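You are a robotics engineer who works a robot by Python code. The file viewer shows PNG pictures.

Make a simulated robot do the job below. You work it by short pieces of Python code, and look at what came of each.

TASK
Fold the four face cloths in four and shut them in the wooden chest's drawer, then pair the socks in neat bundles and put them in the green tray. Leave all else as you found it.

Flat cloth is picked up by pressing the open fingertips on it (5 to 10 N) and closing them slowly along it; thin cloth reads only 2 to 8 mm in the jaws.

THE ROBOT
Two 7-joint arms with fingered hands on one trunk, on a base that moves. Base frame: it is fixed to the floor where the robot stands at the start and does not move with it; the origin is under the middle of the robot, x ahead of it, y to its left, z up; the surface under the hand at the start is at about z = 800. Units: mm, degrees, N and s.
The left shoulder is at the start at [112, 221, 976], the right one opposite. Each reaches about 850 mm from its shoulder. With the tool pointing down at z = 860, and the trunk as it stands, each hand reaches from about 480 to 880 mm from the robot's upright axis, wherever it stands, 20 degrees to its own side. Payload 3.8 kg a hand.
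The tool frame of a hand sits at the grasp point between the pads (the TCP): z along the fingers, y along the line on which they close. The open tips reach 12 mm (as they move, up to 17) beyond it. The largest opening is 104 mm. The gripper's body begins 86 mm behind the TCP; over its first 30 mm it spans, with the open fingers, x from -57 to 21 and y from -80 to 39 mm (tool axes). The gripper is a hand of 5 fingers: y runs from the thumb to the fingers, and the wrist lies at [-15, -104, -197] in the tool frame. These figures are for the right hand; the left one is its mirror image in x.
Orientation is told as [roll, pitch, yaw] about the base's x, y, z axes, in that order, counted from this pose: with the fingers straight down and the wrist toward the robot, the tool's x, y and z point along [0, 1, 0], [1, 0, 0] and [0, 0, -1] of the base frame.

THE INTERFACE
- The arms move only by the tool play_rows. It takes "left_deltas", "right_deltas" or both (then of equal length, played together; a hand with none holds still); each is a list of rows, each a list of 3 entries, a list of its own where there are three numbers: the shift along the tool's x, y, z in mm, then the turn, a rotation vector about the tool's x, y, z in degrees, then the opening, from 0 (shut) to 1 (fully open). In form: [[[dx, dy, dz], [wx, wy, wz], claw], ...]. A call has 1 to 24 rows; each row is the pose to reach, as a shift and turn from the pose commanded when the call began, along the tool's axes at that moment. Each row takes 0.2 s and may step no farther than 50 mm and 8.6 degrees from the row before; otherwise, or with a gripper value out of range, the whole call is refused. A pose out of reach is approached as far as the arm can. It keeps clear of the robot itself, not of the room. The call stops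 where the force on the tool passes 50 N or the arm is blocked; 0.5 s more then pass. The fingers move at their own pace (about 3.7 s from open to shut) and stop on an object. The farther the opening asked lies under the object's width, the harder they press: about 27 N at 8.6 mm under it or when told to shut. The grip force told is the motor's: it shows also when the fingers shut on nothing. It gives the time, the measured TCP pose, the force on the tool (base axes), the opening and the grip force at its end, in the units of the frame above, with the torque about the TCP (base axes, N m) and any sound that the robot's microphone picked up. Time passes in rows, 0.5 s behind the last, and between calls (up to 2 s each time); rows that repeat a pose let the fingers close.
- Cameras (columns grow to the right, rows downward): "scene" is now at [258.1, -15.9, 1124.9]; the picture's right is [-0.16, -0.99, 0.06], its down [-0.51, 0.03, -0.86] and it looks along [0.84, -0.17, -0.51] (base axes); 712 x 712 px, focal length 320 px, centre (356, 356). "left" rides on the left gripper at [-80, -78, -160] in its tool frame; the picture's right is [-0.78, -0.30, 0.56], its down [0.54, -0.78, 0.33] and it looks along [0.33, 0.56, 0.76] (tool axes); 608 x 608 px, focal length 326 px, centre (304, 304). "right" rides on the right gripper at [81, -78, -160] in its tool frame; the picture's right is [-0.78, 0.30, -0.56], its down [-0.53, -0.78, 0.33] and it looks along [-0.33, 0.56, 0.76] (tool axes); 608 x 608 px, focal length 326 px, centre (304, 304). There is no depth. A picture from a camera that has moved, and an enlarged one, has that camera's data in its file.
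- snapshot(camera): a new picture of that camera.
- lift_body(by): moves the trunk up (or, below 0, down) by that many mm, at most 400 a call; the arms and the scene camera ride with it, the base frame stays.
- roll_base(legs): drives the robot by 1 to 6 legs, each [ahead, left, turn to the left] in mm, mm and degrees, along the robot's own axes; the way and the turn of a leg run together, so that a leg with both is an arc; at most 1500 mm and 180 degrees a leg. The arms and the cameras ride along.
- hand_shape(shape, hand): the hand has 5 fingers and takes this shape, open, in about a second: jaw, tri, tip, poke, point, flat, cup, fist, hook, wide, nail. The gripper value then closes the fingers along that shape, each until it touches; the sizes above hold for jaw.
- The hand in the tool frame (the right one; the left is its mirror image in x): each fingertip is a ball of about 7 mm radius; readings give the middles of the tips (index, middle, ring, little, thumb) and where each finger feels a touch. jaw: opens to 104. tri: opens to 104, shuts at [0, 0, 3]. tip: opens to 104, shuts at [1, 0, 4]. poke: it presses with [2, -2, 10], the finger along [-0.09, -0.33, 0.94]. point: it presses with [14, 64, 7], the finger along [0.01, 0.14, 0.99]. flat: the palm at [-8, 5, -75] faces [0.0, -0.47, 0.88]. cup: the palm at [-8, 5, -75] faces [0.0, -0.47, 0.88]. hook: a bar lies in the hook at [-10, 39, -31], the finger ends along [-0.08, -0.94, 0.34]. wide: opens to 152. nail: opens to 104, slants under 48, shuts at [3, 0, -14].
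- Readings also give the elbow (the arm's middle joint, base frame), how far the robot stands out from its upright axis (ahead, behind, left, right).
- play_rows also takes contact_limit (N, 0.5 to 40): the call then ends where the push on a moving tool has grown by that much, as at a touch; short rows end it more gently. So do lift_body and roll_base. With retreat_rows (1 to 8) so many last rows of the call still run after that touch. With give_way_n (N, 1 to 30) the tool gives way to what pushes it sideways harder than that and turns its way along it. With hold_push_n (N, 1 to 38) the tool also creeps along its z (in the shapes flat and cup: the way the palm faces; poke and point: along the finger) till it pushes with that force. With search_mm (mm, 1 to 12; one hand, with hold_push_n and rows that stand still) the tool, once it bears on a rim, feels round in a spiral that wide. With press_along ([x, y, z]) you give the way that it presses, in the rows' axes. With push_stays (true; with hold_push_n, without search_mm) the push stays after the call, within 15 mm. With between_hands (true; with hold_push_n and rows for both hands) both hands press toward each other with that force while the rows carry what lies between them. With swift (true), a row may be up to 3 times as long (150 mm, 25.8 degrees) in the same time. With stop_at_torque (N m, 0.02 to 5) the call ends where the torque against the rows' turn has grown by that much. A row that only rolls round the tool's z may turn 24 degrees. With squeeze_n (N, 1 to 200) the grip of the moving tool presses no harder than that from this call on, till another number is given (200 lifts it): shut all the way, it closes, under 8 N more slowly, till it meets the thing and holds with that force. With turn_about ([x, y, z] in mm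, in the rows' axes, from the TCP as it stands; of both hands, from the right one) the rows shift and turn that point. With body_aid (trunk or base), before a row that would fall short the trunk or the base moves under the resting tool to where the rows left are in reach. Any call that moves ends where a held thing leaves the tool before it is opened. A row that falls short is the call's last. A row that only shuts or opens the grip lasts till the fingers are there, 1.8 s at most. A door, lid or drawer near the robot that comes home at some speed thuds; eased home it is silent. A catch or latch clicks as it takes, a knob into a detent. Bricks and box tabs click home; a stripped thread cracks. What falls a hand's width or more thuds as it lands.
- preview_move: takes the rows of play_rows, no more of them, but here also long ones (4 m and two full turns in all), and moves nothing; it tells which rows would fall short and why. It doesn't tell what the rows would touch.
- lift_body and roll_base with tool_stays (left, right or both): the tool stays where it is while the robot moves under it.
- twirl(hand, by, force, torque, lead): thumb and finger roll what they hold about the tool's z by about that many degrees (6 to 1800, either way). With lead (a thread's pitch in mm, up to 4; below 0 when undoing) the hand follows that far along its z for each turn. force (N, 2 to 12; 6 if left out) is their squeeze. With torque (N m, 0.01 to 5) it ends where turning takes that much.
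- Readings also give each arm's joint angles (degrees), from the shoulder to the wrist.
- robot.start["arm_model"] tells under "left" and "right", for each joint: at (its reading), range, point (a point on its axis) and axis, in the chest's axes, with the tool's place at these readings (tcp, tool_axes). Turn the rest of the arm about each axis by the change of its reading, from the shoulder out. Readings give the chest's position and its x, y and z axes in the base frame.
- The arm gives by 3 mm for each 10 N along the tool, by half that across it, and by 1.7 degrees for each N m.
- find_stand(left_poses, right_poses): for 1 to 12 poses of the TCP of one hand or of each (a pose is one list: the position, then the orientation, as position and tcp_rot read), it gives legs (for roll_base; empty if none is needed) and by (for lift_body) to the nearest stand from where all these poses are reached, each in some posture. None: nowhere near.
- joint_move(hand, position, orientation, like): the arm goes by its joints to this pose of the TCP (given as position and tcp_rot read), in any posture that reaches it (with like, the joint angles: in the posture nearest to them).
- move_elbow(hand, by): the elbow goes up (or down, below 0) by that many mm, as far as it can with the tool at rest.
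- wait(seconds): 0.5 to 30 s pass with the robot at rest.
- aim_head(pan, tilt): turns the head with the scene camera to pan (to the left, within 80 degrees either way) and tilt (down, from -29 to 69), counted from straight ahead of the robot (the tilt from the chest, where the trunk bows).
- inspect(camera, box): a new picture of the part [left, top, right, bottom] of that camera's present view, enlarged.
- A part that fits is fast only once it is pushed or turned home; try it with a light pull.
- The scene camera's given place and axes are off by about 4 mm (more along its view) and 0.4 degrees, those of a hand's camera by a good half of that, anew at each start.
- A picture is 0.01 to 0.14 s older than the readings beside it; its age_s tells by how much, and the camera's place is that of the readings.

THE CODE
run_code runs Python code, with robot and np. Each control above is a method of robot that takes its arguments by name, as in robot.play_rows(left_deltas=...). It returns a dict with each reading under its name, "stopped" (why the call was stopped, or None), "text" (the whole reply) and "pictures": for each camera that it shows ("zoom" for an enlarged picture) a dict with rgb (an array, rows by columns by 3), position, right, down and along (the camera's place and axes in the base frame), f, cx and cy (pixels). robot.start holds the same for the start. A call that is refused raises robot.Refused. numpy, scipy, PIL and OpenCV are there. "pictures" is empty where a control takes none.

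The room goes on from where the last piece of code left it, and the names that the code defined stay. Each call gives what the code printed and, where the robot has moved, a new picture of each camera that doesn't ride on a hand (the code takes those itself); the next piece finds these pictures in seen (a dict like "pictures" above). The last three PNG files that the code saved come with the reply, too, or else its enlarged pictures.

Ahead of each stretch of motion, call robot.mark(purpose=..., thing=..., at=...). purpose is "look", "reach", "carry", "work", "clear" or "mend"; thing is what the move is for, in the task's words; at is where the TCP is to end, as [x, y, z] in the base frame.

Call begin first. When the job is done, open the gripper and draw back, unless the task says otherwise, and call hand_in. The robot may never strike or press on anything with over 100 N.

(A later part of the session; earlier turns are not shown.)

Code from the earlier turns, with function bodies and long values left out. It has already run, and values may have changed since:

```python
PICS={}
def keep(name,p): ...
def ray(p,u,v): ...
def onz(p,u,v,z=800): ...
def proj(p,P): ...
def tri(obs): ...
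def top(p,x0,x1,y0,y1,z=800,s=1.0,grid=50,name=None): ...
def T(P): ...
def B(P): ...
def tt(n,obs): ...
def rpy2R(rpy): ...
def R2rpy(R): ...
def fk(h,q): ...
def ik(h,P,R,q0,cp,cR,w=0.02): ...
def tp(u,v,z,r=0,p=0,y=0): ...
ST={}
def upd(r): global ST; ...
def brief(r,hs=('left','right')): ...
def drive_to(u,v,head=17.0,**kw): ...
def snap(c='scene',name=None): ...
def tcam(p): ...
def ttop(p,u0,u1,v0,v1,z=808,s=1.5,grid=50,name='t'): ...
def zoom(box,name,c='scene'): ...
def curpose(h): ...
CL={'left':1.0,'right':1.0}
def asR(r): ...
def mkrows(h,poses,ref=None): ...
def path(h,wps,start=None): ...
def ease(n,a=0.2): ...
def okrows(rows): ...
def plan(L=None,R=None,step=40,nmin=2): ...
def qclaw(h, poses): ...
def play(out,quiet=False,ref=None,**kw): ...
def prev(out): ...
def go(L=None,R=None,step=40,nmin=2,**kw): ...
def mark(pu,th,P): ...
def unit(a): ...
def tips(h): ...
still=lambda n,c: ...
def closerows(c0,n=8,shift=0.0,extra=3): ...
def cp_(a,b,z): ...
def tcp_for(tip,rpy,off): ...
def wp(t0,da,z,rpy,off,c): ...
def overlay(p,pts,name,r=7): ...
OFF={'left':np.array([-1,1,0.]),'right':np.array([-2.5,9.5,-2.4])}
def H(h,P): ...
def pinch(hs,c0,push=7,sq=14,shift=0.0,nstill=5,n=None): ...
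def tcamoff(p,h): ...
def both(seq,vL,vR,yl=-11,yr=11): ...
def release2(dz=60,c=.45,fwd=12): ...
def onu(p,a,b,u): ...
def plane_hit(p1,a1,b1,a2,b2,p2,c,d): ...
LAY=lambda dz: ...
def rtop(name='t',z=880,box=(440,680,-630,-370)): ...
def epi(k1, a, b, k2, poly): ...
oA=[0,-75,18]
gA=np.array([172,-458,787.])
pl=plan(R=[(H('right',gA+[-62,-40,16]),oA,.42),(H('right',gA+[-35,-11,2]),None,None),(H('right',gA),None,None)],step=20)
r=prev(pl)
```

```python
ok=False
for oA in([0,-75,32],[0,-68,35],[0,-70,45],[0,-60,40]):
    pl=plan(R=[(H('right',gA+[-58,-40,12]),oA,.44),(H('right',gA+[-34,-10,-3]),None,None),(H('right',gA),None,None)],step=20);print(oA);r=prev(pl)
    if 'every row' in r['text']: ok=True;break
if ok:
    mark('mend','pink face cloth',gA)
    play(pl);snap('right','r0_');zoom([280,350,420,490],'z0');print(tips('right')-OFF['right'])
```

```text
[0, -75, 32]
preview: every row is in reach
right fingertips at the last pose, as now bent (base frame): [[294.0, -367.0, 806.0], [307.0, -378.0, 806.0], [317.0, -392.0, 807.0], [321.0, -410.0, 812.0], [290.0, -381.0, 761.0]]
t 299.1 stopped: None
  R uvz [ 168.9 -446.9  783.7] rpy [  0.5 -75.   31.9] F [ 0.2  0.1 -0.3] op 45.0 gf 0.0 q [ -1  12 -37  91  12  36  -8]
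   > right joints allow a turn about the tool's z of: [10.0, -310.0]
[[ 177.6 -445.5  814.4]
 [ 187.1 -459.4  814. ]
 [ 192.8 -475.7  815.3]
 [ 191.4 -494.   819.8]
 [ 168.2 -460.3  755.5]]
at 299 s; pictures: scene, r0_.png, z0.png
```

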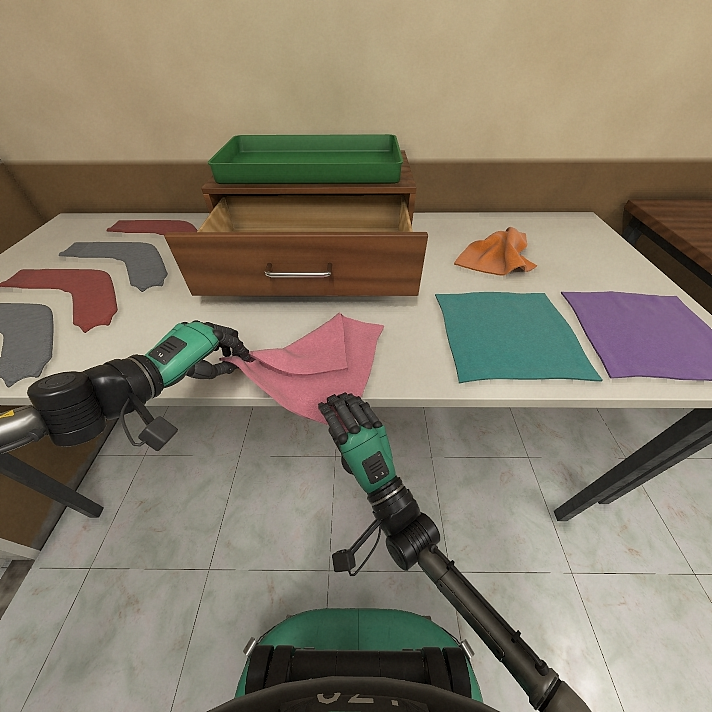

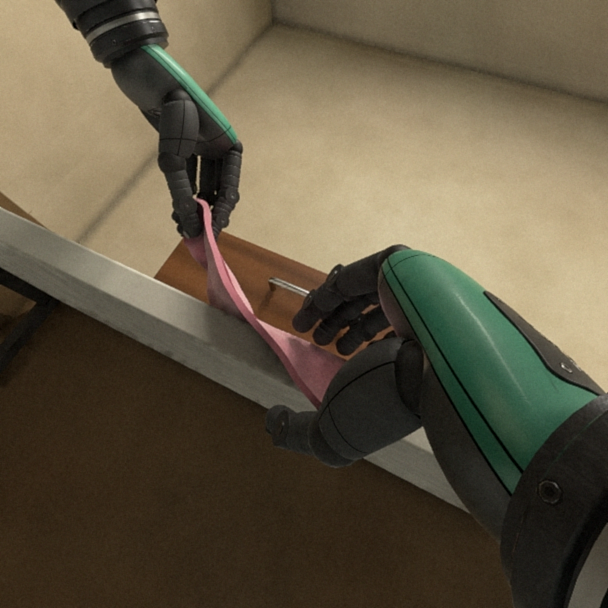

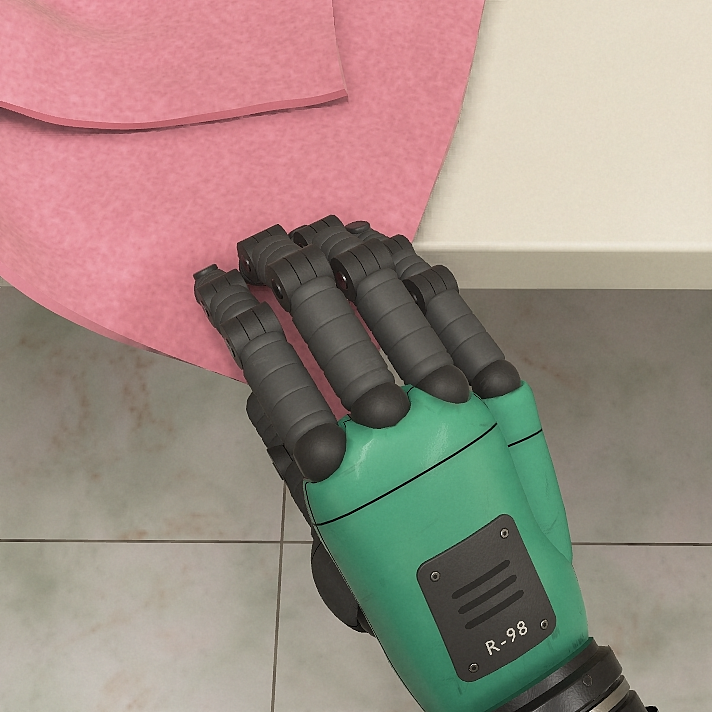

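```python
r=robot.play_rows(right_deltas=closerows(.44,9,14,2),squeeze_n=8);brief(r,('right',));CL['right']=0;print(r['right_fingertips'])
snap('right','r0_')
PR,_=curpose('right');PL,_=curpose('left');print(np.linalg.norm(PR-OFF['right']-PL))
pl=plan(R=[(PR+[2,0,60],[0,-62,28],None),(H('right',[195,-478,960]),[0,-38,22],None),(H('right',[215,-490,1085]),[0,-15,16],None)],
        L=[(PL+[-5,0,20],[0,-35,-28],None),([215,-298,970],[0,-27,-22],None),([215,-298,1085],[0,-15,-16],None)],step=28);r=prev(pl)
```

```text
t 301.7 stopped: None
  R uvz [ 171.4 -445.8  797.7] rpy [  0.5 -75.   31.9] F [ 0.   0.1 -0.1] op 0.0 gf 7.8 q [ -1  12 -36  94  12  34  -8]
   > left_mean force: [0.14, 0.46, -0.05]
   > right_mean force: [-0.11, 0.16, -0.03]
   > right joints allow a turn about the tool's z of: [20.0, -310.0]
[[6.8, 6.0, 4.7], [-11.7, 0.8, 3.7], [-28.3, -0.5, 1.3], [-42.3, 0.8, -12.8], [-0.2, -10.8, 4.1]]
179.94478350307907
preview: every row is in reach
left fingertips at the last pose, as now bent (base frame): [[305.0, -229.0, 1083.0], [301.0, -211.0, 1083.0], [295.0, -195.0, 1086.0], [294.0, -179.0, 1098.0], [289.0, -223.0, 1082.0]]
right fingertips at the last pose, as now bent (base frame): [[346.0, -388.0, 1079.0], [351.0, -405.0, 1079.0], [359.0, -420.0, 1082.0], [365.0, -434.0, 1095.0], [336.0, -402.0, 1076.0]]
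at 302 s; pictures: scene, r0_.png
```

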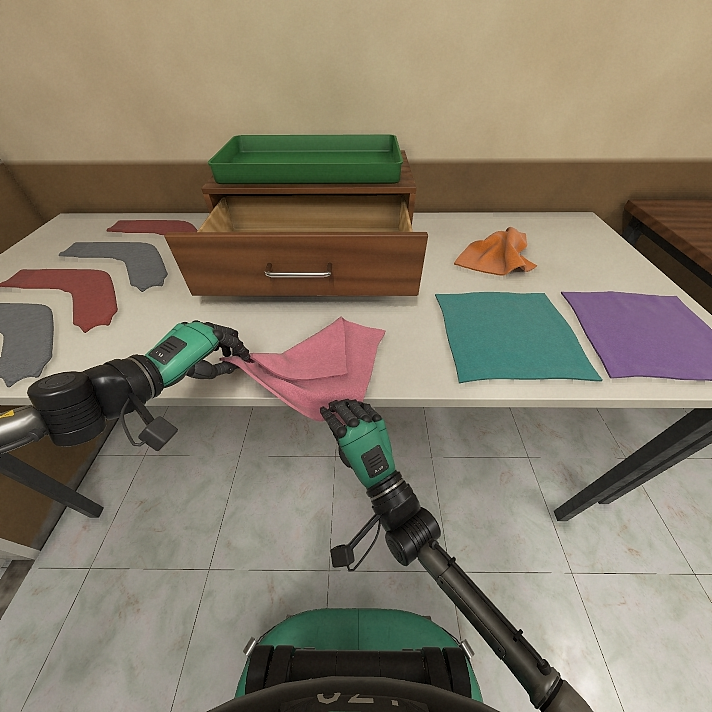

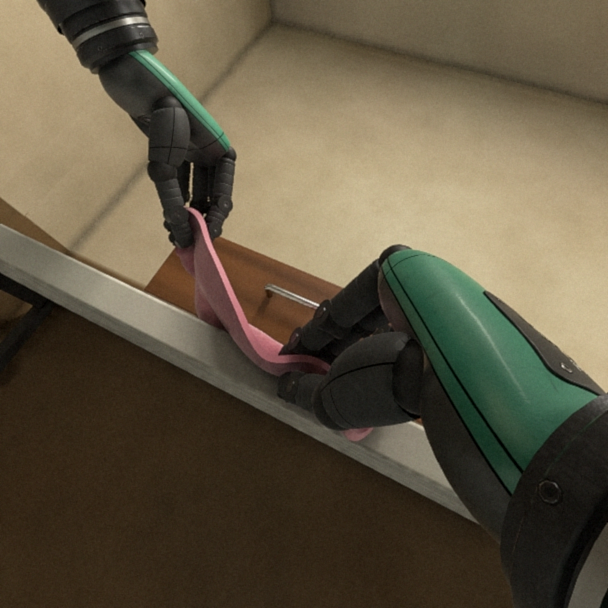

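```python
mark('mend','pink face cloth',[215,-490,1085])
play(pl);print(T(ST['left_elbow']),T(ST['right_elbow']),ST['left_fingertips'],ST['right_fingertips']);snap('left','l');snap('right','r');zoom([150,160,450,460],'z')
```

```text
t 306.2 stopped: None
  L uvz [ 214.8 -298.1 1085.2] rpy [  0.  -15.  -16.1] F [-0.  -1.5 -0.4] op 1.6 gf 10.2 q [ 71  68 -36 129  66 -76  38]
  R uvz [ 212.6 -479.  1082.6] rpy [ -0.1 -15.   15.7] F [0.1 2.1 0.2] op 0.0 gf 7.4 q [  66    7  -39  119   20 -109   37]
   > left joints allow a turn about the tool's z of: [200.0, -150.0]
   > right joints allow a turn about the tool's z of: [120.0, -210.0]
[-104.9  -11.8 1094. ] [  28.6 -737.6  991.1] [[-6.7, 11.0, 5.0], [10.8, 8.0, 4.1], [27.1, 1.1, -0.6], [43.0, 5.4, -12.2], [-1.3, -3.3, 3.0]] [[6.4, 3.7, 5.9], [-11.1, 1.1, 4.3], [-28.1, -1.3, 0.7], [-42.3, 0.8, -12.8], [-1.5, -10.7, 5.2]]
at 308 s; pictures: scene, l.png, r.png, z.png
```

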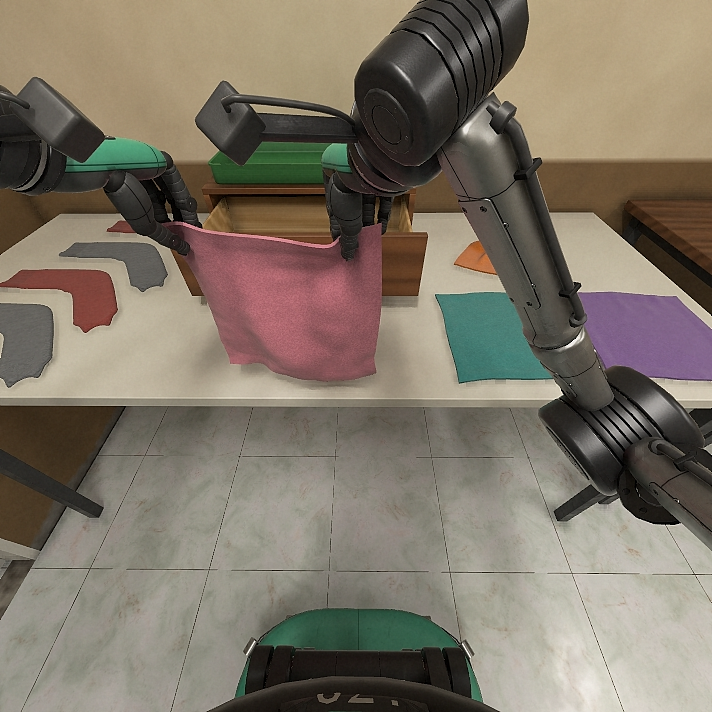

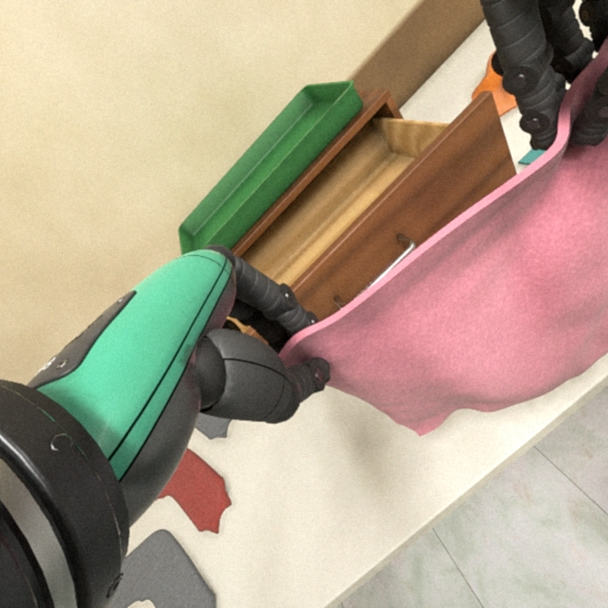

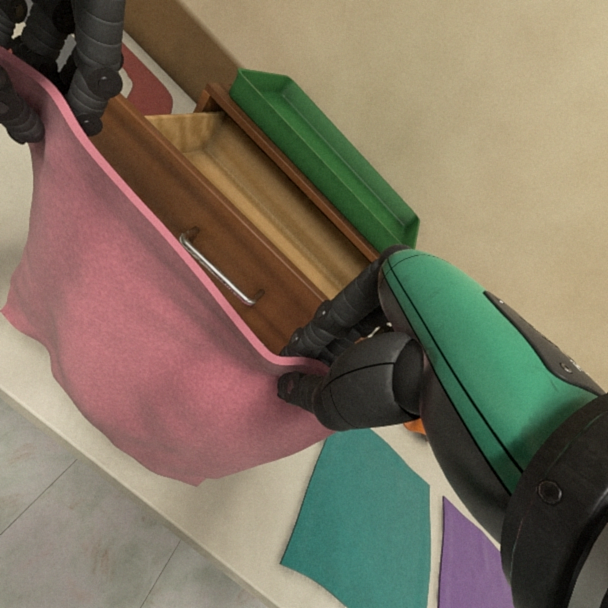

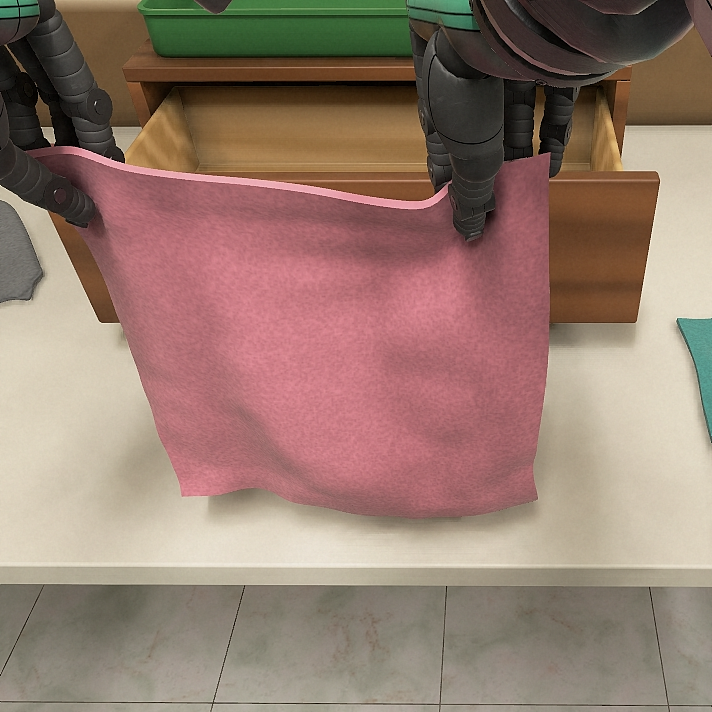

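```python
vL,vR=-299,-478.5
seq=[(175,1070,-15),(160,1030,-15),(185,1008,-15),(260,998,-15),(322,988,-15),(346,950,-18),(338,915,-24),(305,885,-30)]
pl=plan(L=[([u,vL,z],[0,p_,-16],None) for u,z,p_ in seq],R=[([u-2.5,vR,z-2.4],[0,p_,16],None) for u,z,p_ in seq],step=24);print(len(pl['left']));r=prev(pl)
if 'every row' in r['text']:
    mark('work','pink face cloth',[305,-489,885])
    play(pl);print(T(ST['left_elbow']),T(ST['right_elbow']));snap('left','l');snap('right','r');zoom([220,250,420,450],'z')
```

```text
19
preview: every row is in reach
left fingertips at the last pose, as now bent (base frame): [[391.0, -203.0, 886.0], [388.0, -185.0, 885.0], [380.0, -170.0, 886.0], [376.0, -154.0, 898.0], [376.0, -198.0, 881.0]]
right fingertips at the last pose, as now bent (base frame): [[431.0, -362.0, 881.0], [438.0, -378.0, 880.0], [445.0, -394.0, 882.0], [449.0, -409.0, 894.0], [424.0, -375.0, 874.0]]
t 313.4 stopped: None
  L uvz [ 305.2 -298.9  884.4] rpy [ -0.1 -29.7 -15.9] F [ 0.2 -0.7 -0.3] op 1.6 gf 9.6 q [ 39  62 -44 116  19 -36  50]
  R uvz [ 302.4 -478.7  882.8] rpy [ -0.1 -29.8  16.2] F [0.3 1.4 0.1] op 0.0 gf 8.0 q [ 44  22 -52 108  -4 -60  48]
   > left joints allow a turn about the tool's z of: [20.0, -140.0]
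   > right joints allow a turn about the tool's z of: [80.0, -230.0]
[-130.   -28.3 1008. ] [ -54.4 -807.4  911.9]
at 314 s; pictures: scene, l.png, r.png, z.png
```

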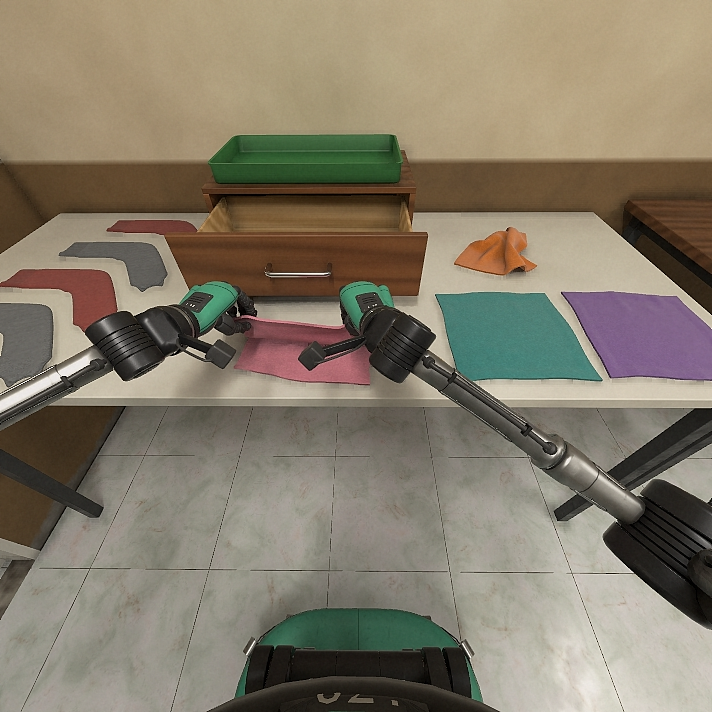

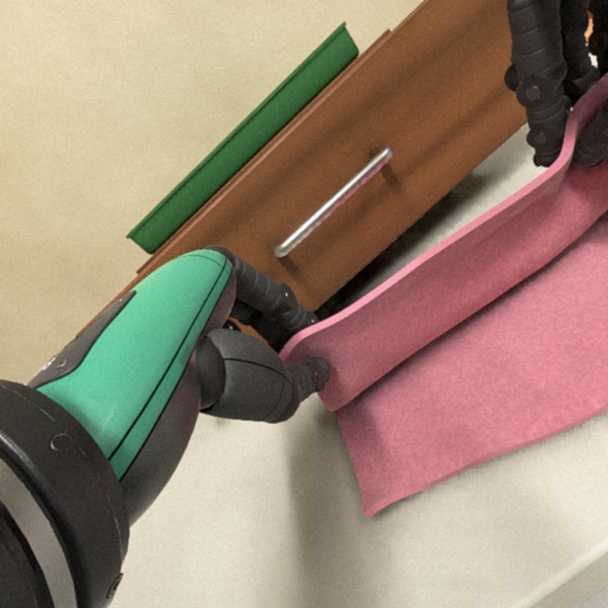

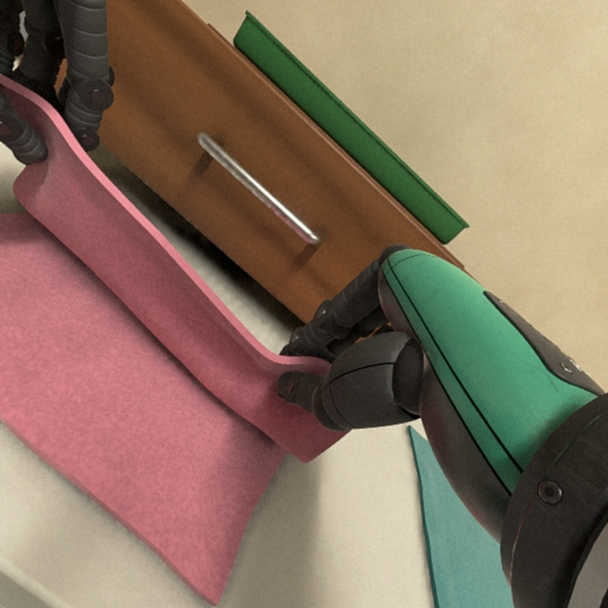

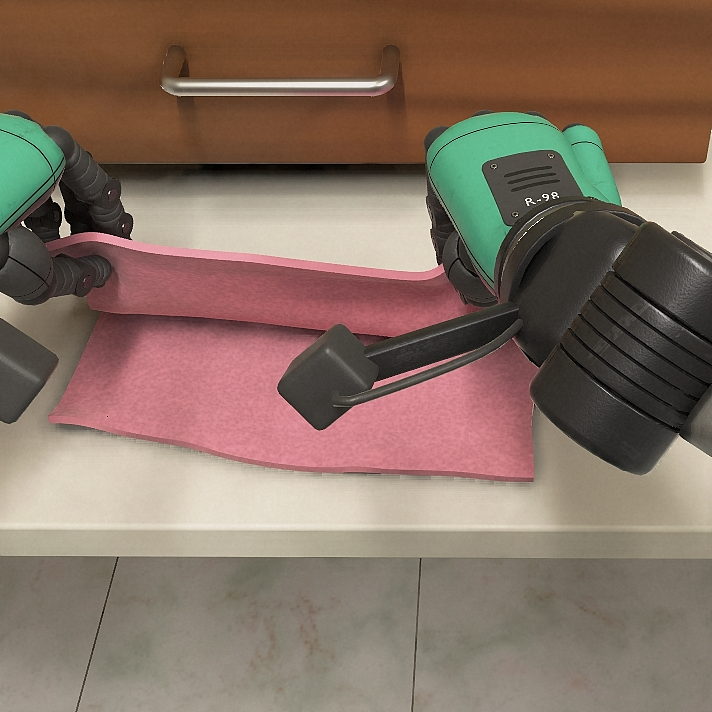

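```python
PICS['ro']=tcamoff(PICS['r'],'right')
NL=tt('NL',[('z',50,419),('l',367,515)]);NR=tt('NR',[('z',533,478),('ro',217,603)])
print([T(onz(PICS['z'],a,b,807))[:2] for a,b in[(50,419),(110,430),(200,450),(300,468),(420,475),(533,478),(535,410),(97,313)]])
print(epi('z',250,255,'l',[(320,322),(400,272),(500,205),(560,168)]),epi('z',400,277,'l',[(320,322),(400,272),(500,205),(560,168)]),epi('z',130,240,'l',[(290,338),(320,322),(400,272),(500,205)]))
print(tips('left')[[0,1,4]],(tips('right')-OFF['right'])[[0,1,4]])
```

```text
NL [ 257.9 -272.9  817.3] [0.2 0.2]
NR [ 222.2 -521.8  814.4] [0.6 0.6]
[array([ 266.7, -267.5]), array([ 259., -301.]), array([ 245.5, -350.5]), array([ 233.7, -403.4]), array([ 229.2, -464.7]), array([ 227.2, -521.8]), array([ 272.9, -524.2]), array([ 347.4, -273.7])]
(0.04520118987226966, array([ 297.1, -382.3,  894.8])) (0.00157665930143367, array([ 287.6, -456. ,  888.8])) (0.020914704581911803, array([ 297.5, -325.5,  904. ]))
[[ 315.  -308.7  885.5]
 [ 316.8 -291.   884.8]
 [ 303.6 -299.8  880.2]] [[ 310.1 -480.8  883.7]
 [ 311.  -498.1  882. ]
 [ 298.9 -491.6  875.4]]
at 314 s; pictures: none, as the robot has not moved
```

```python
pl=plan(L=[([288,-292,868],[0,-33,-20],None),([277,-286,833],[0,-35,-24],None)],R=[(H('right',[262,-481,868]),[0,-33,12],None),(H('right',[241,-473,831]),[0,-35,8],None)],step=14);r=prev(pl)
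if 'every row' in r['text']:
    mark('work','pink face cloth',[241,-473,831])
    play(pl);snap('left','l');snap('right','r');z=zoom([220,250,420,450],'z');ttop(z,190,420,-560,-240,z=815,s=2.4,grid=25,name='t')
```

```text
preview: every row is in reach
left fingertips at the last pose, as now bent (base frame): [[359.0, -201.0, 836.0], [358.0, -183.0, 835.0], [353.0, -166.0, 835.0], [351.0, -149.0, 846.0], [346.0, -193.0, 829.0]]
right fingertips at the last pose, as now bent (base frame): [[368.0, -365.0, 827.0], [372.0, -383.0, 826.0], [376.0, -399.0, 827.0], [377.0, -415.0, 839.0], [358.0, -378.0, 819.0]]
t 316.2 stopped: None
  L uvz [ 277.6 -286.1  833.2] rpy [  0.3 -35.2 -24.1] F [ 0.1 -0.9  0.1] op 1.6 gf 9.9 q [ 23  65 -37 113   4 -15  57]
  R uvz [ 238.9 -464.2  828.4] rpy [  0.1 -35.2   7.9] F [0.3 1.5 0.2] op 0.0 gf 8.0 q [ 30  19 -58 112 -32 -64  63]
   > left joints allow a turn about the tool's z of: [20.0, -160.0]
   > right joints allow a turn about the tool's z of: [60.0, -290.0]
at 318 s; pictures: scene, r.png, z.png, t.png
```

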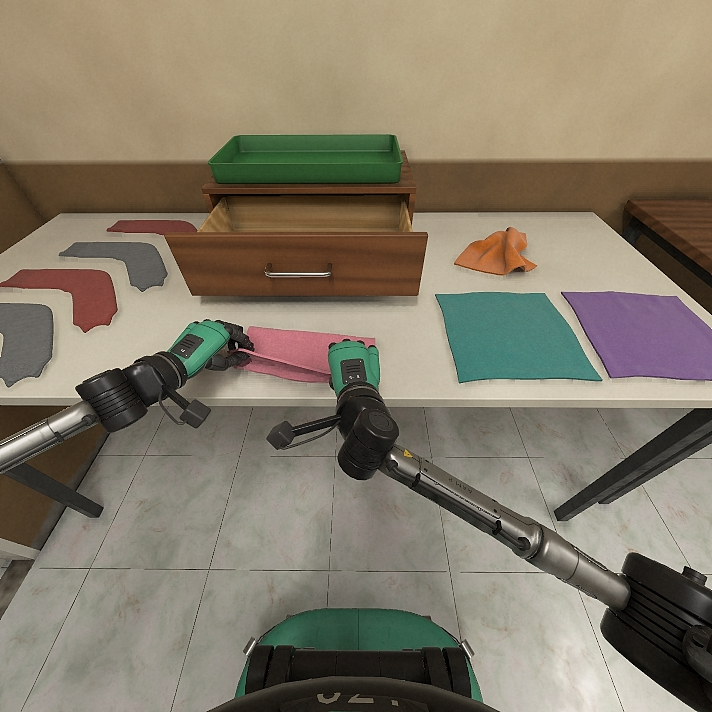

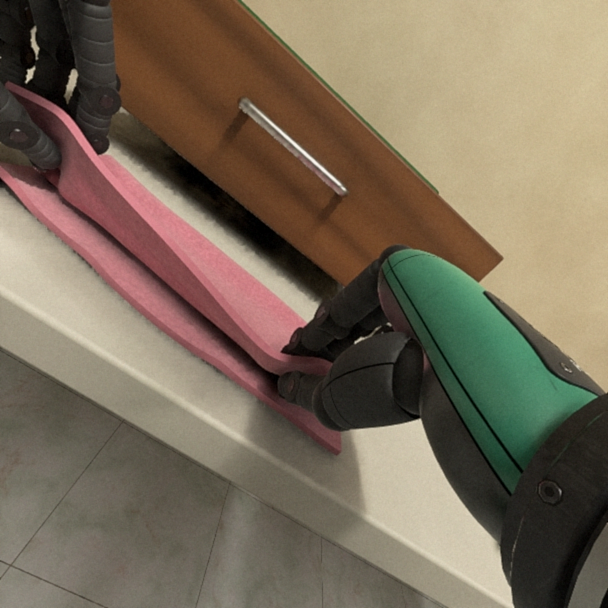

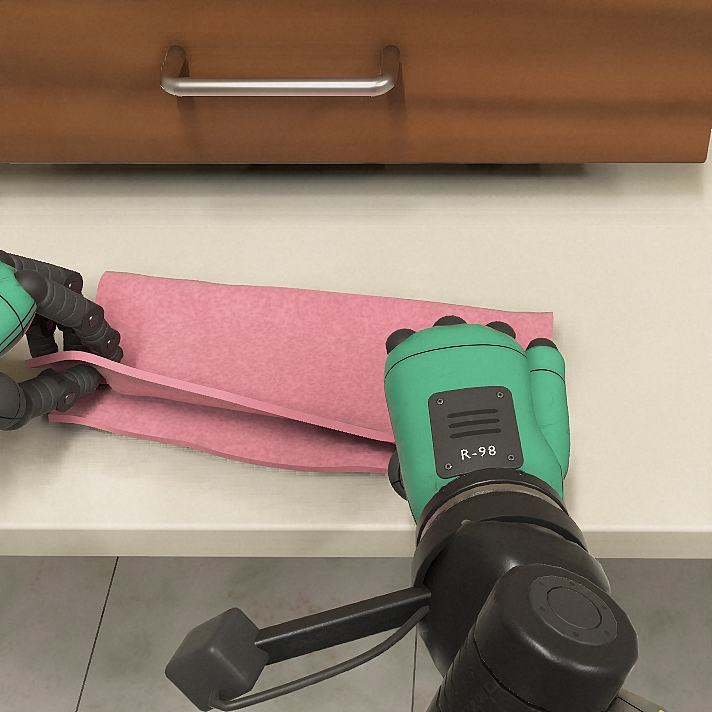

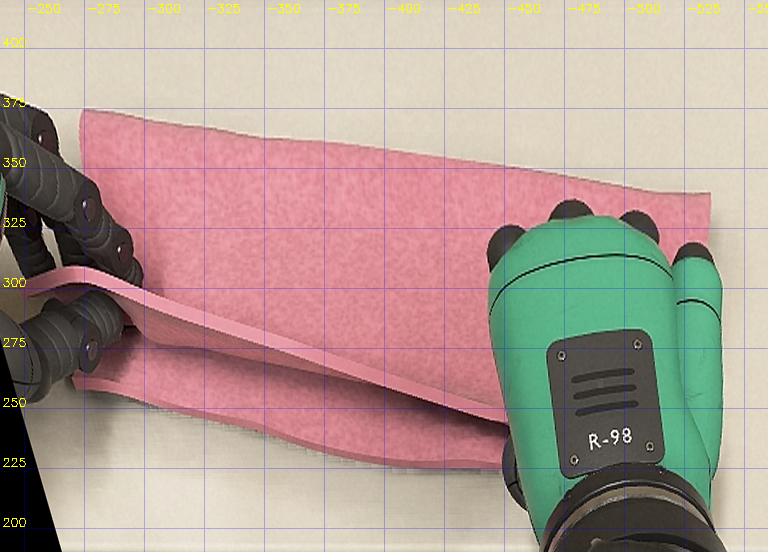

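```python
p=snap('scene','s0');pl=snap('left','l0');pr=snap('right','r0')
for h in('left','right'): print(h,curpose(h)[0],tips(h))
```

```text
left [ 277.6 -286.1  833.2] [[ 285.7 -297.   835.4]
 [ 290.1 -279.8  834.5]
 [ 289.1 -261.5  834.4]
 [ 292.6 -245.7  846.5]
 [ 276.2 -286.8  828.8]]
right [ 238.9 -464.2  828.4] [[ 245.2 -457.6  827.5]
 [ 245.5 -474.9  825.6]
 [ 242.1 -492.2  827. ]
 [ 238.1 -507.1  839.3]
 [ 233.5 -465.6  819. ]]
at 321 s; pictures: s0.png, l0.png, r0.png
```

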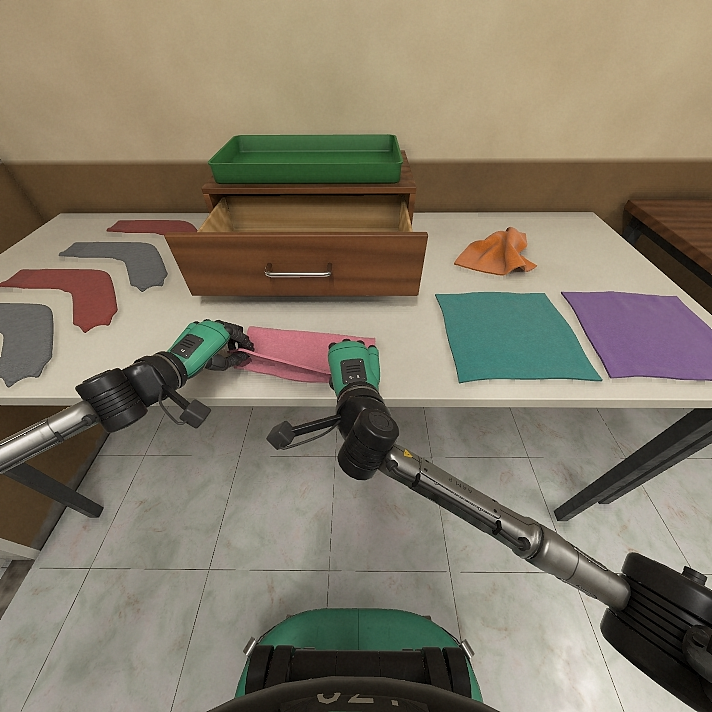

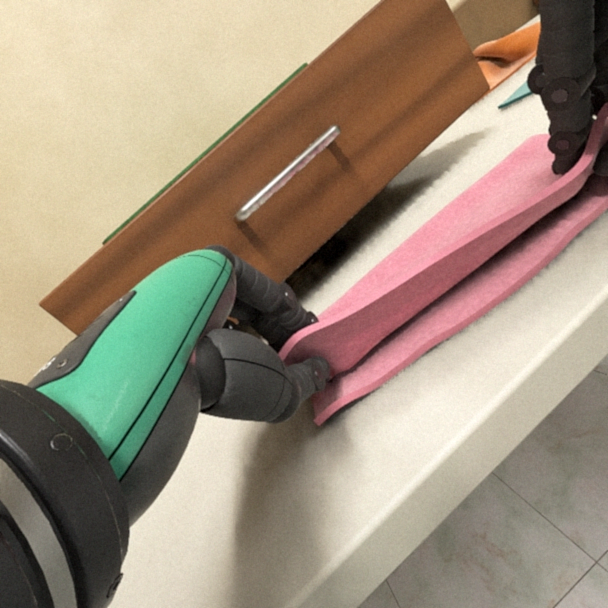

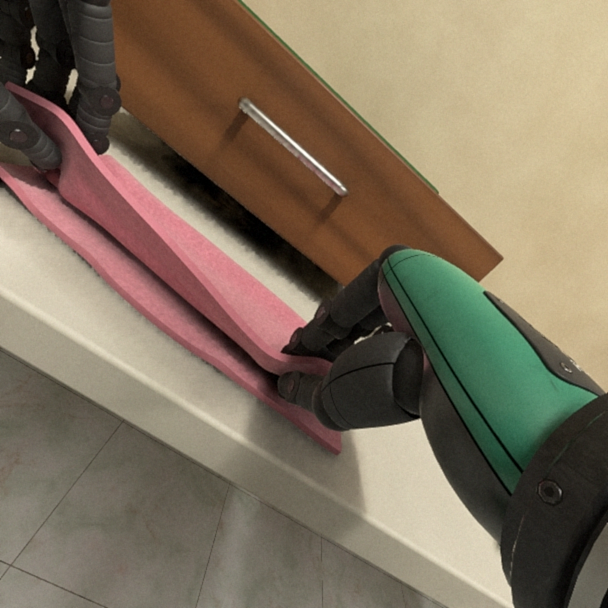

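```python
PL,RL=curpose('left');PR,RR=curpose('right')
mark('clear','pink face cloth',PL+[-50,20,70])
out={'left':[],'right':[]}
for h,P,Ra,sv in(('left',PL,RL,1),('right',PR,RR,-1)):
    for du,dv,dz,c in [(3,0,0,0),(6,0,0,0),(7,0,1,.12),(7,0,2,.17),(5,0,3,.22),(-2,0,4,.25),(-12,0,5,.25),(-24,0,7,.25),(-36,0,14,.28),(-45,3,30,.33),(-50,10,55,.38),(-52,15,75,.4),(-52,16,80,.4)]:
        out[h].append((P+[du,dv*sv,dz],Ra,c))
r=play(out)
p=snap('scene','s1');z=zoom([200,280,420,420],'z1')
ttop(z,170,430,-600,-220,z=813,s=2.5,grid=20,name='t1')
```

```text
t 324.7 stopped: None
  L uvz [ 225.6 -269.5  913.4] rpy [  0.3 -35.2 -24. ] F [0.3 0.3 0.1] op 41.9 gf 0.0 q [-10  86  -2 130  -1 -18  78]
  R uvz [ 187.  -480.7  909.1] rpy [  0.  -35.2   8.1] F [ 0.3  0.1 -0.2] op 40.0 gf 0.1 q [ 29  22 -57 130 -28 -78  54]
   > left joints allow a turn about the tool's z of: [300.0, -110.0]
   > right joints allow a turn about the tool's z of: [60.0, -290.0]
at 325 s; pictures: scene, s1.png, z1.png, t1.png
```

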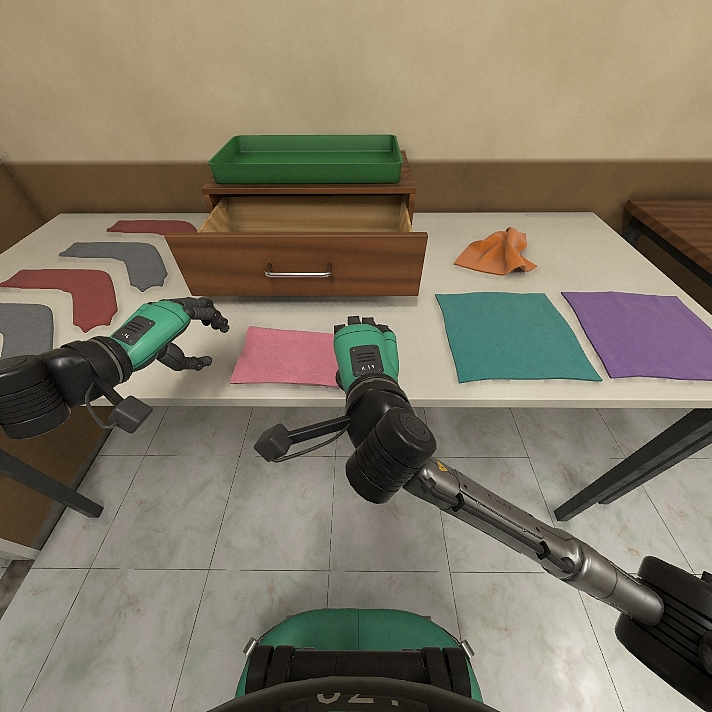

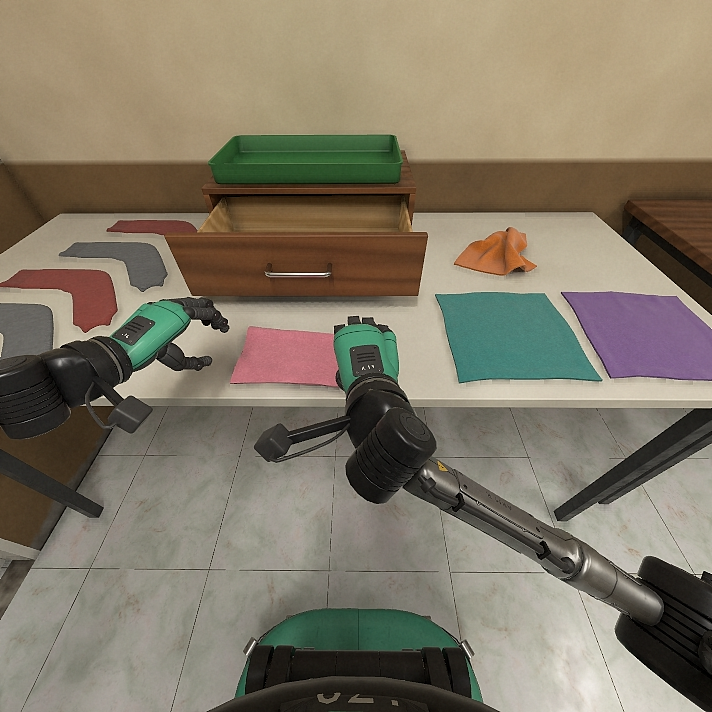

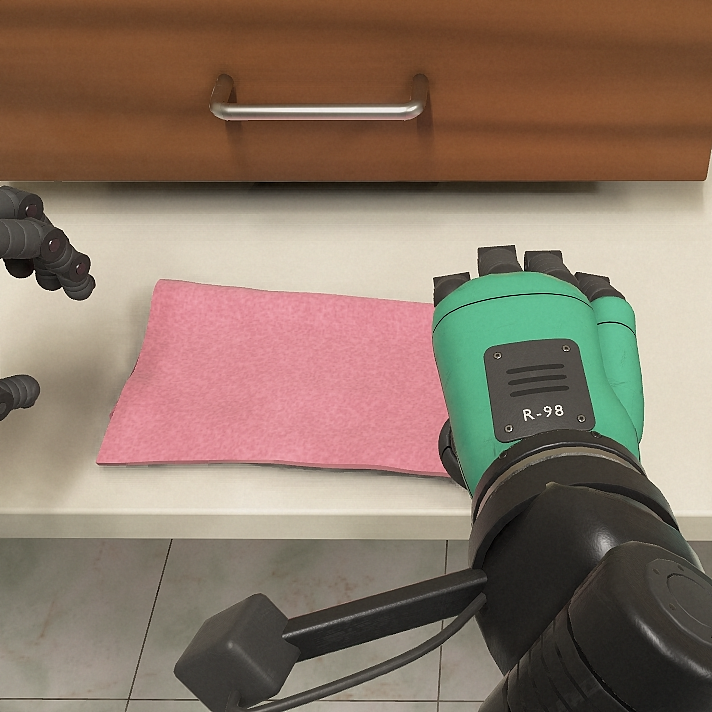

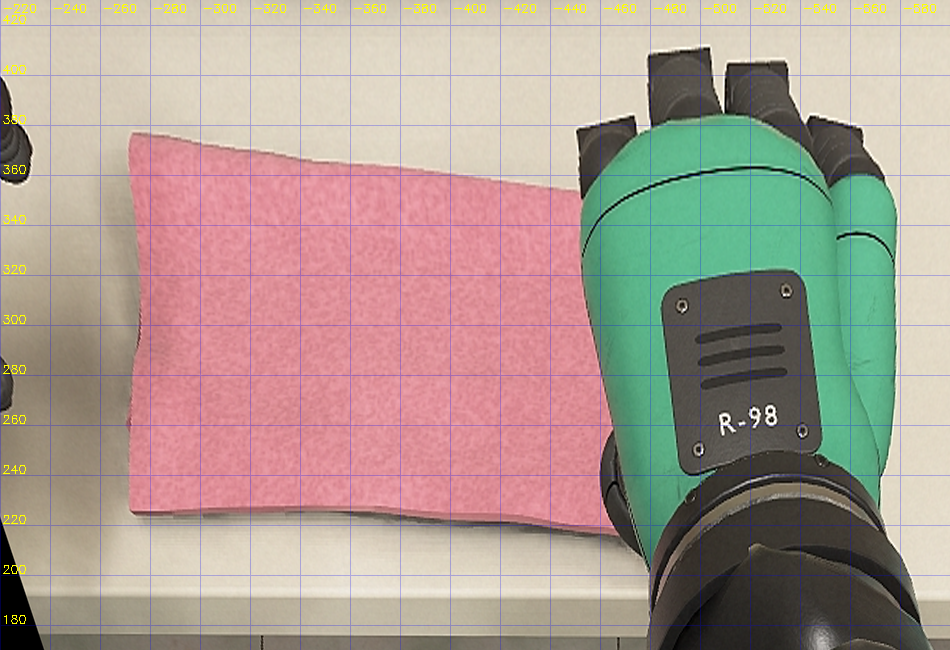

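```python
pl=snap('left','l1');pr=snap('right','r1')
ttop(tcamoff(pr,'right'),170,430,-600,-220,z=809,s=2.5,grid=20,name='t1')
pln=plan(L=[([232,-290,880],[0,-15,-65],.44),([236,-306,826],[0,-2,-90],.44)])
r=prev(pln)
```

```text
preview: every row is in reach
left fingertips at the last pose, as now bent (base frame): [[317.0, -253.0, 823.0], [333.0, -248.0, 823.0], [348.0, -243.0, 827.0], [364.0, -241.0, 839.0], [306.0, -196.0, 822.0]]
at 325 s; pictures: scene, l1.png, r1.png, t1.png
```

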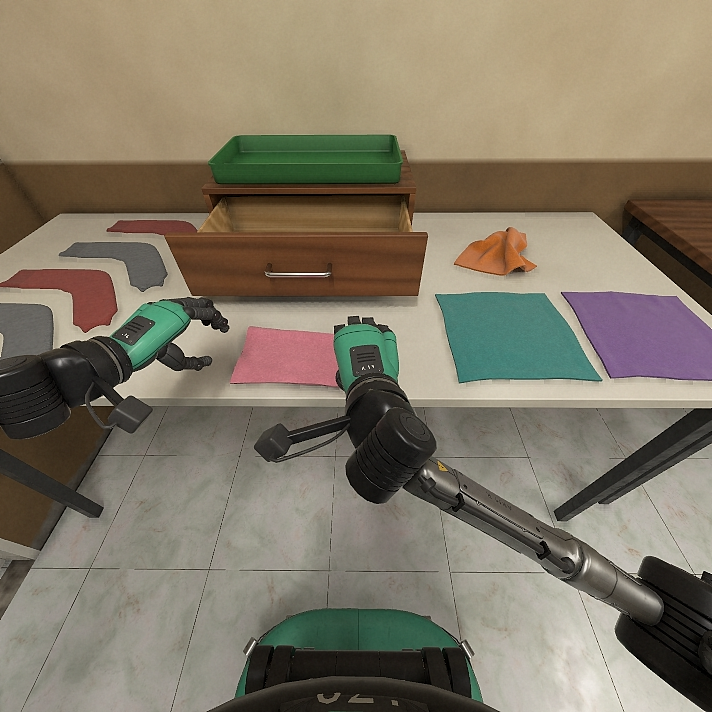

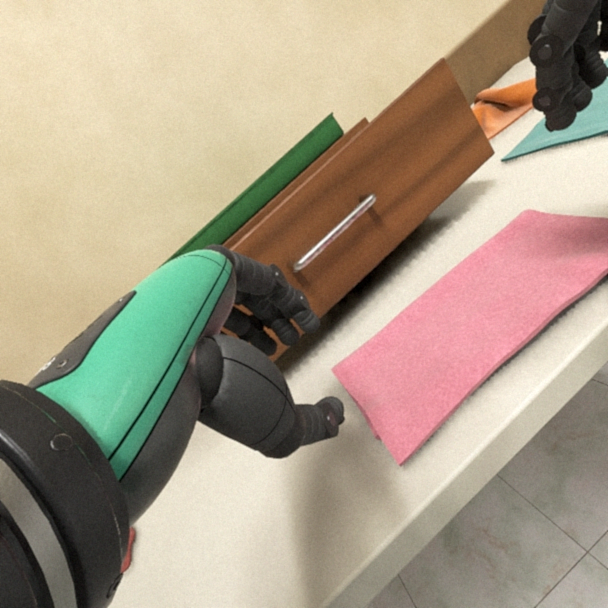

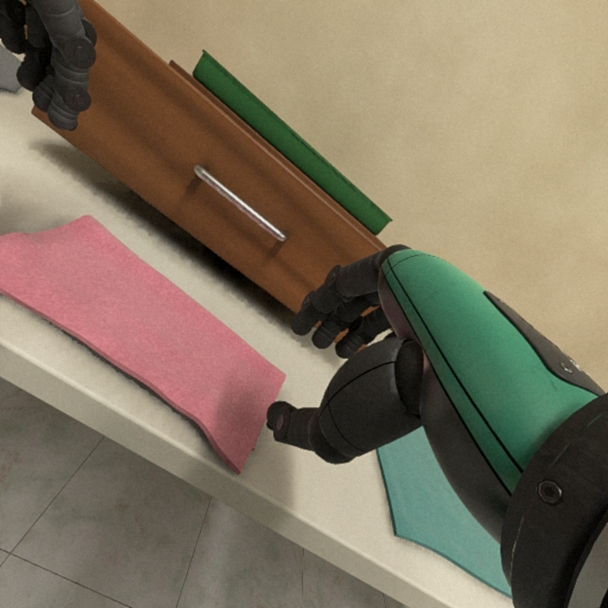

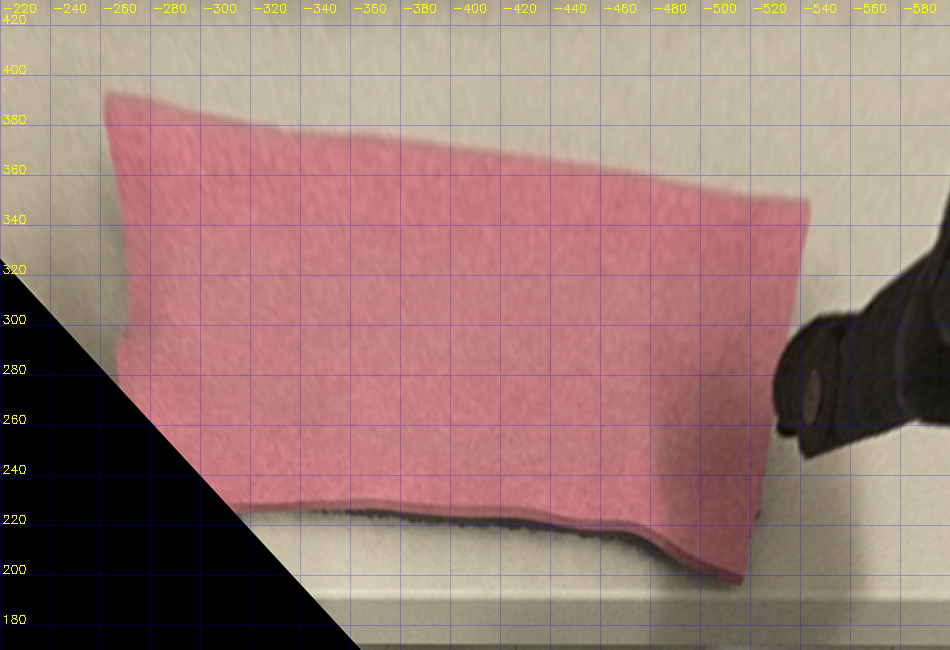

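```python
mark('mend','pink face cloth',H('left',[240,-307,825]))
r=go(L=[([232,-292,880],[0,-15,-65],.44),(H('left',[240,-307,840]),[0,-2,-90],.44),(H('left',[240,-307,825]),[0,-2,-90],.44)],
     R=[([160,-470,885],[0,-45,0],.5),([150,-462,865],[0,-50,0],.5)])
r=pinch(['left'],.44,push=7,sq=10)
snap('right','r1');snap('left','l1');z=zoom([180,280,420,420],'z1')
```

```text
t 328.0 stopped: None
  L uvz [ 238.9 -306.5  825. ] rpy [ -0.2  -2.4 -90.2] F [0.2 0.4 0.4] op 45.6 gf 0.1 q [ 58  48 -49  84  99 -78 -67]
  R uvz [ 150.2 -461.   865.3] rpy [  0.1 -49.9  -0.3] F [0.4 0.1 0. ] op 50.2 gf 0.0 q [ 22  19 -71 120 -64 -78  74]
   > left joints allow a turn about the tool's z of: [120.0, -210.0]
   > right joints allow a turn about the tool's z of: [60.0, -320.0]
t 332.1 stopped: None
  L uvz [ 238.5 -308.4  816.5] rpy [  0.3  -2.4 -90.2] F [-0.3 -0.7  7.9] op 17.1 gf 9.4 q [ 57  48 -50  84  98 -77 -68]
   > left_mean force: [0.31, -0.53, 5.5]
   > right_mean force: [0.24, 0.22, -0.06]
   > left joints allow a turn about the tool's z of: [120.0, -210.0]
   left [[-5.7, 12.2, 2.4], [11.6, 13.1, 1.5], [27.0, 10.9, 0.4], [43.5, 13.2, -13.0], [-0.7, -7.8, -0.3]]
at 332 s; pictures: scene, r1.png, l1.png, z1.png
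```

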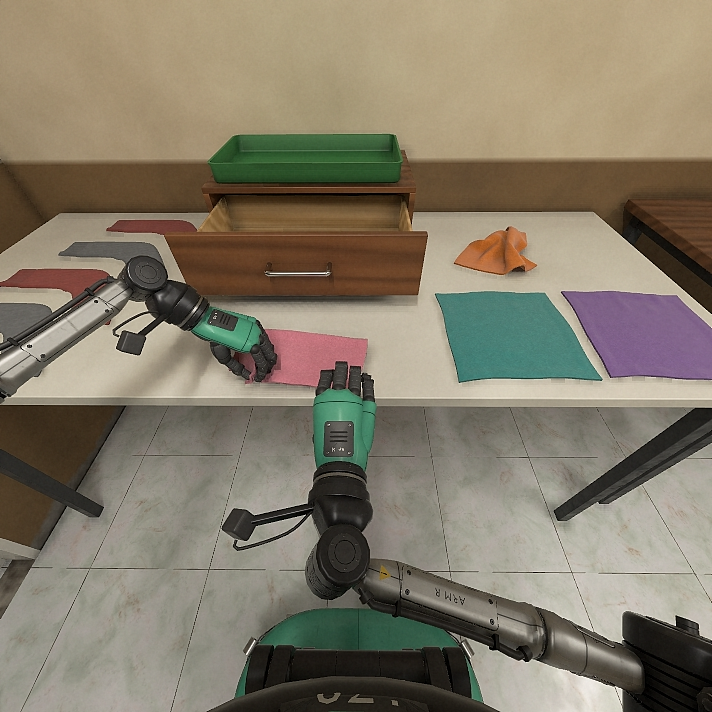

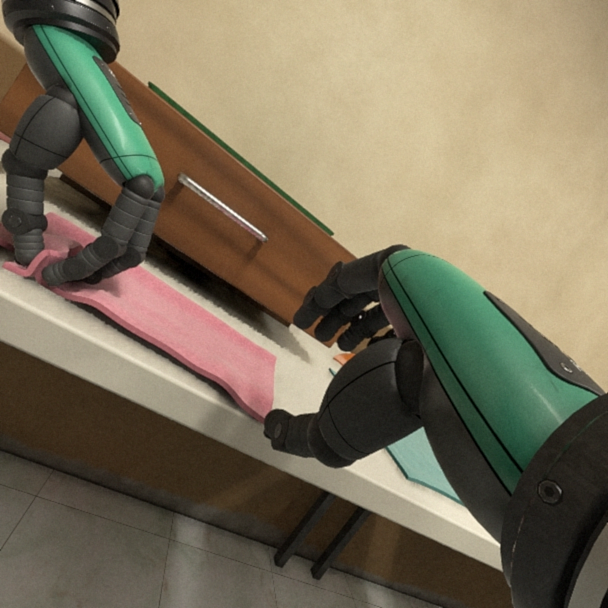

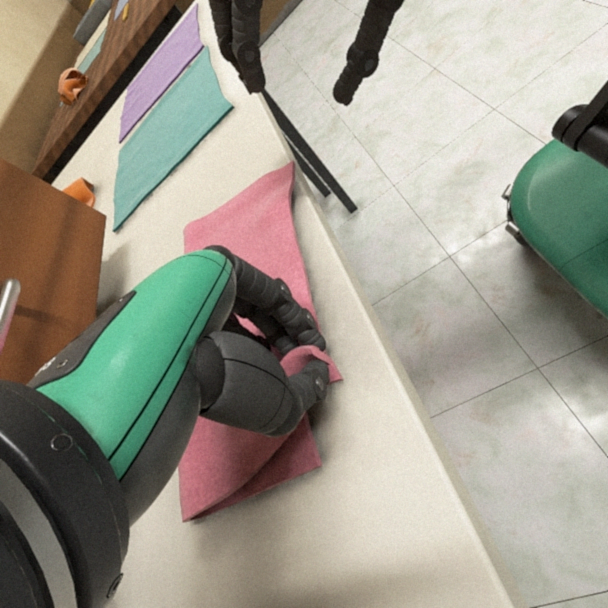

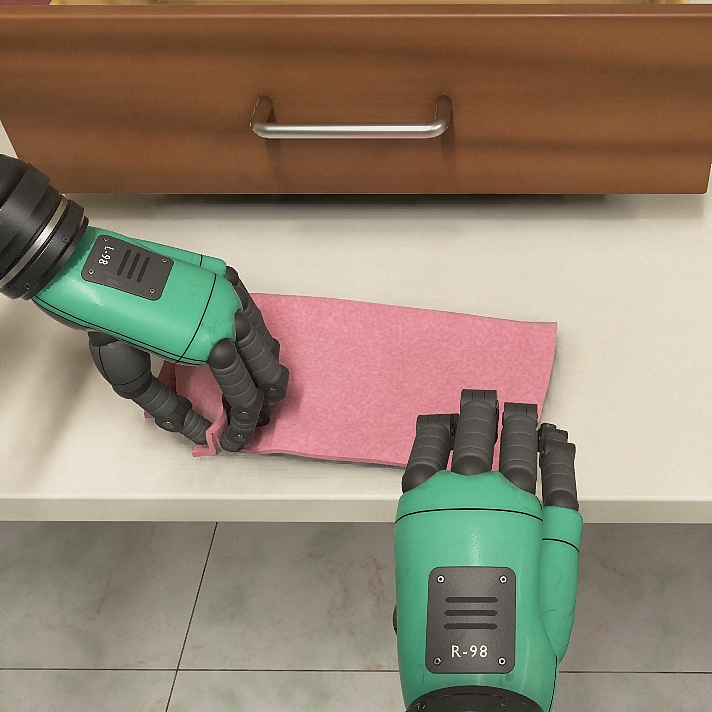

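```python
mark('mend','pink face cloth',[268,-320,895])
r=go(L=[([243,-309,840],None,0),([268,-320,895],[0,-2,-90],0)],step=25,squeeze_n=8)
print(ST['left_fingertips'])
snap('right','r1');snap('left','l1');z=zoom([180,260,420,420],'z1')
```

```text
t 333.3 stopped: None
  L uvz [ 268.2 -319.4  891.5] rpy [ -0.5  -1.5 -90.2] F [0.2 0.4 0.2] op 13.3 gf 7.6 q [ 68  42 -48  78  98 -86 -62]
   > left joints allow a turn about the tool's z of: [110.0, -220.0]
[[-5.2, 11.5, 2.7], [10.6, 11.9, 3.0], [26.9, 8.3, 0.3], [43.4, 11.1, -11.6], [-0.7, -7.8, -0.3]]
at 334 s; pictures: scene, r1.png, l1.png, z1.png
```

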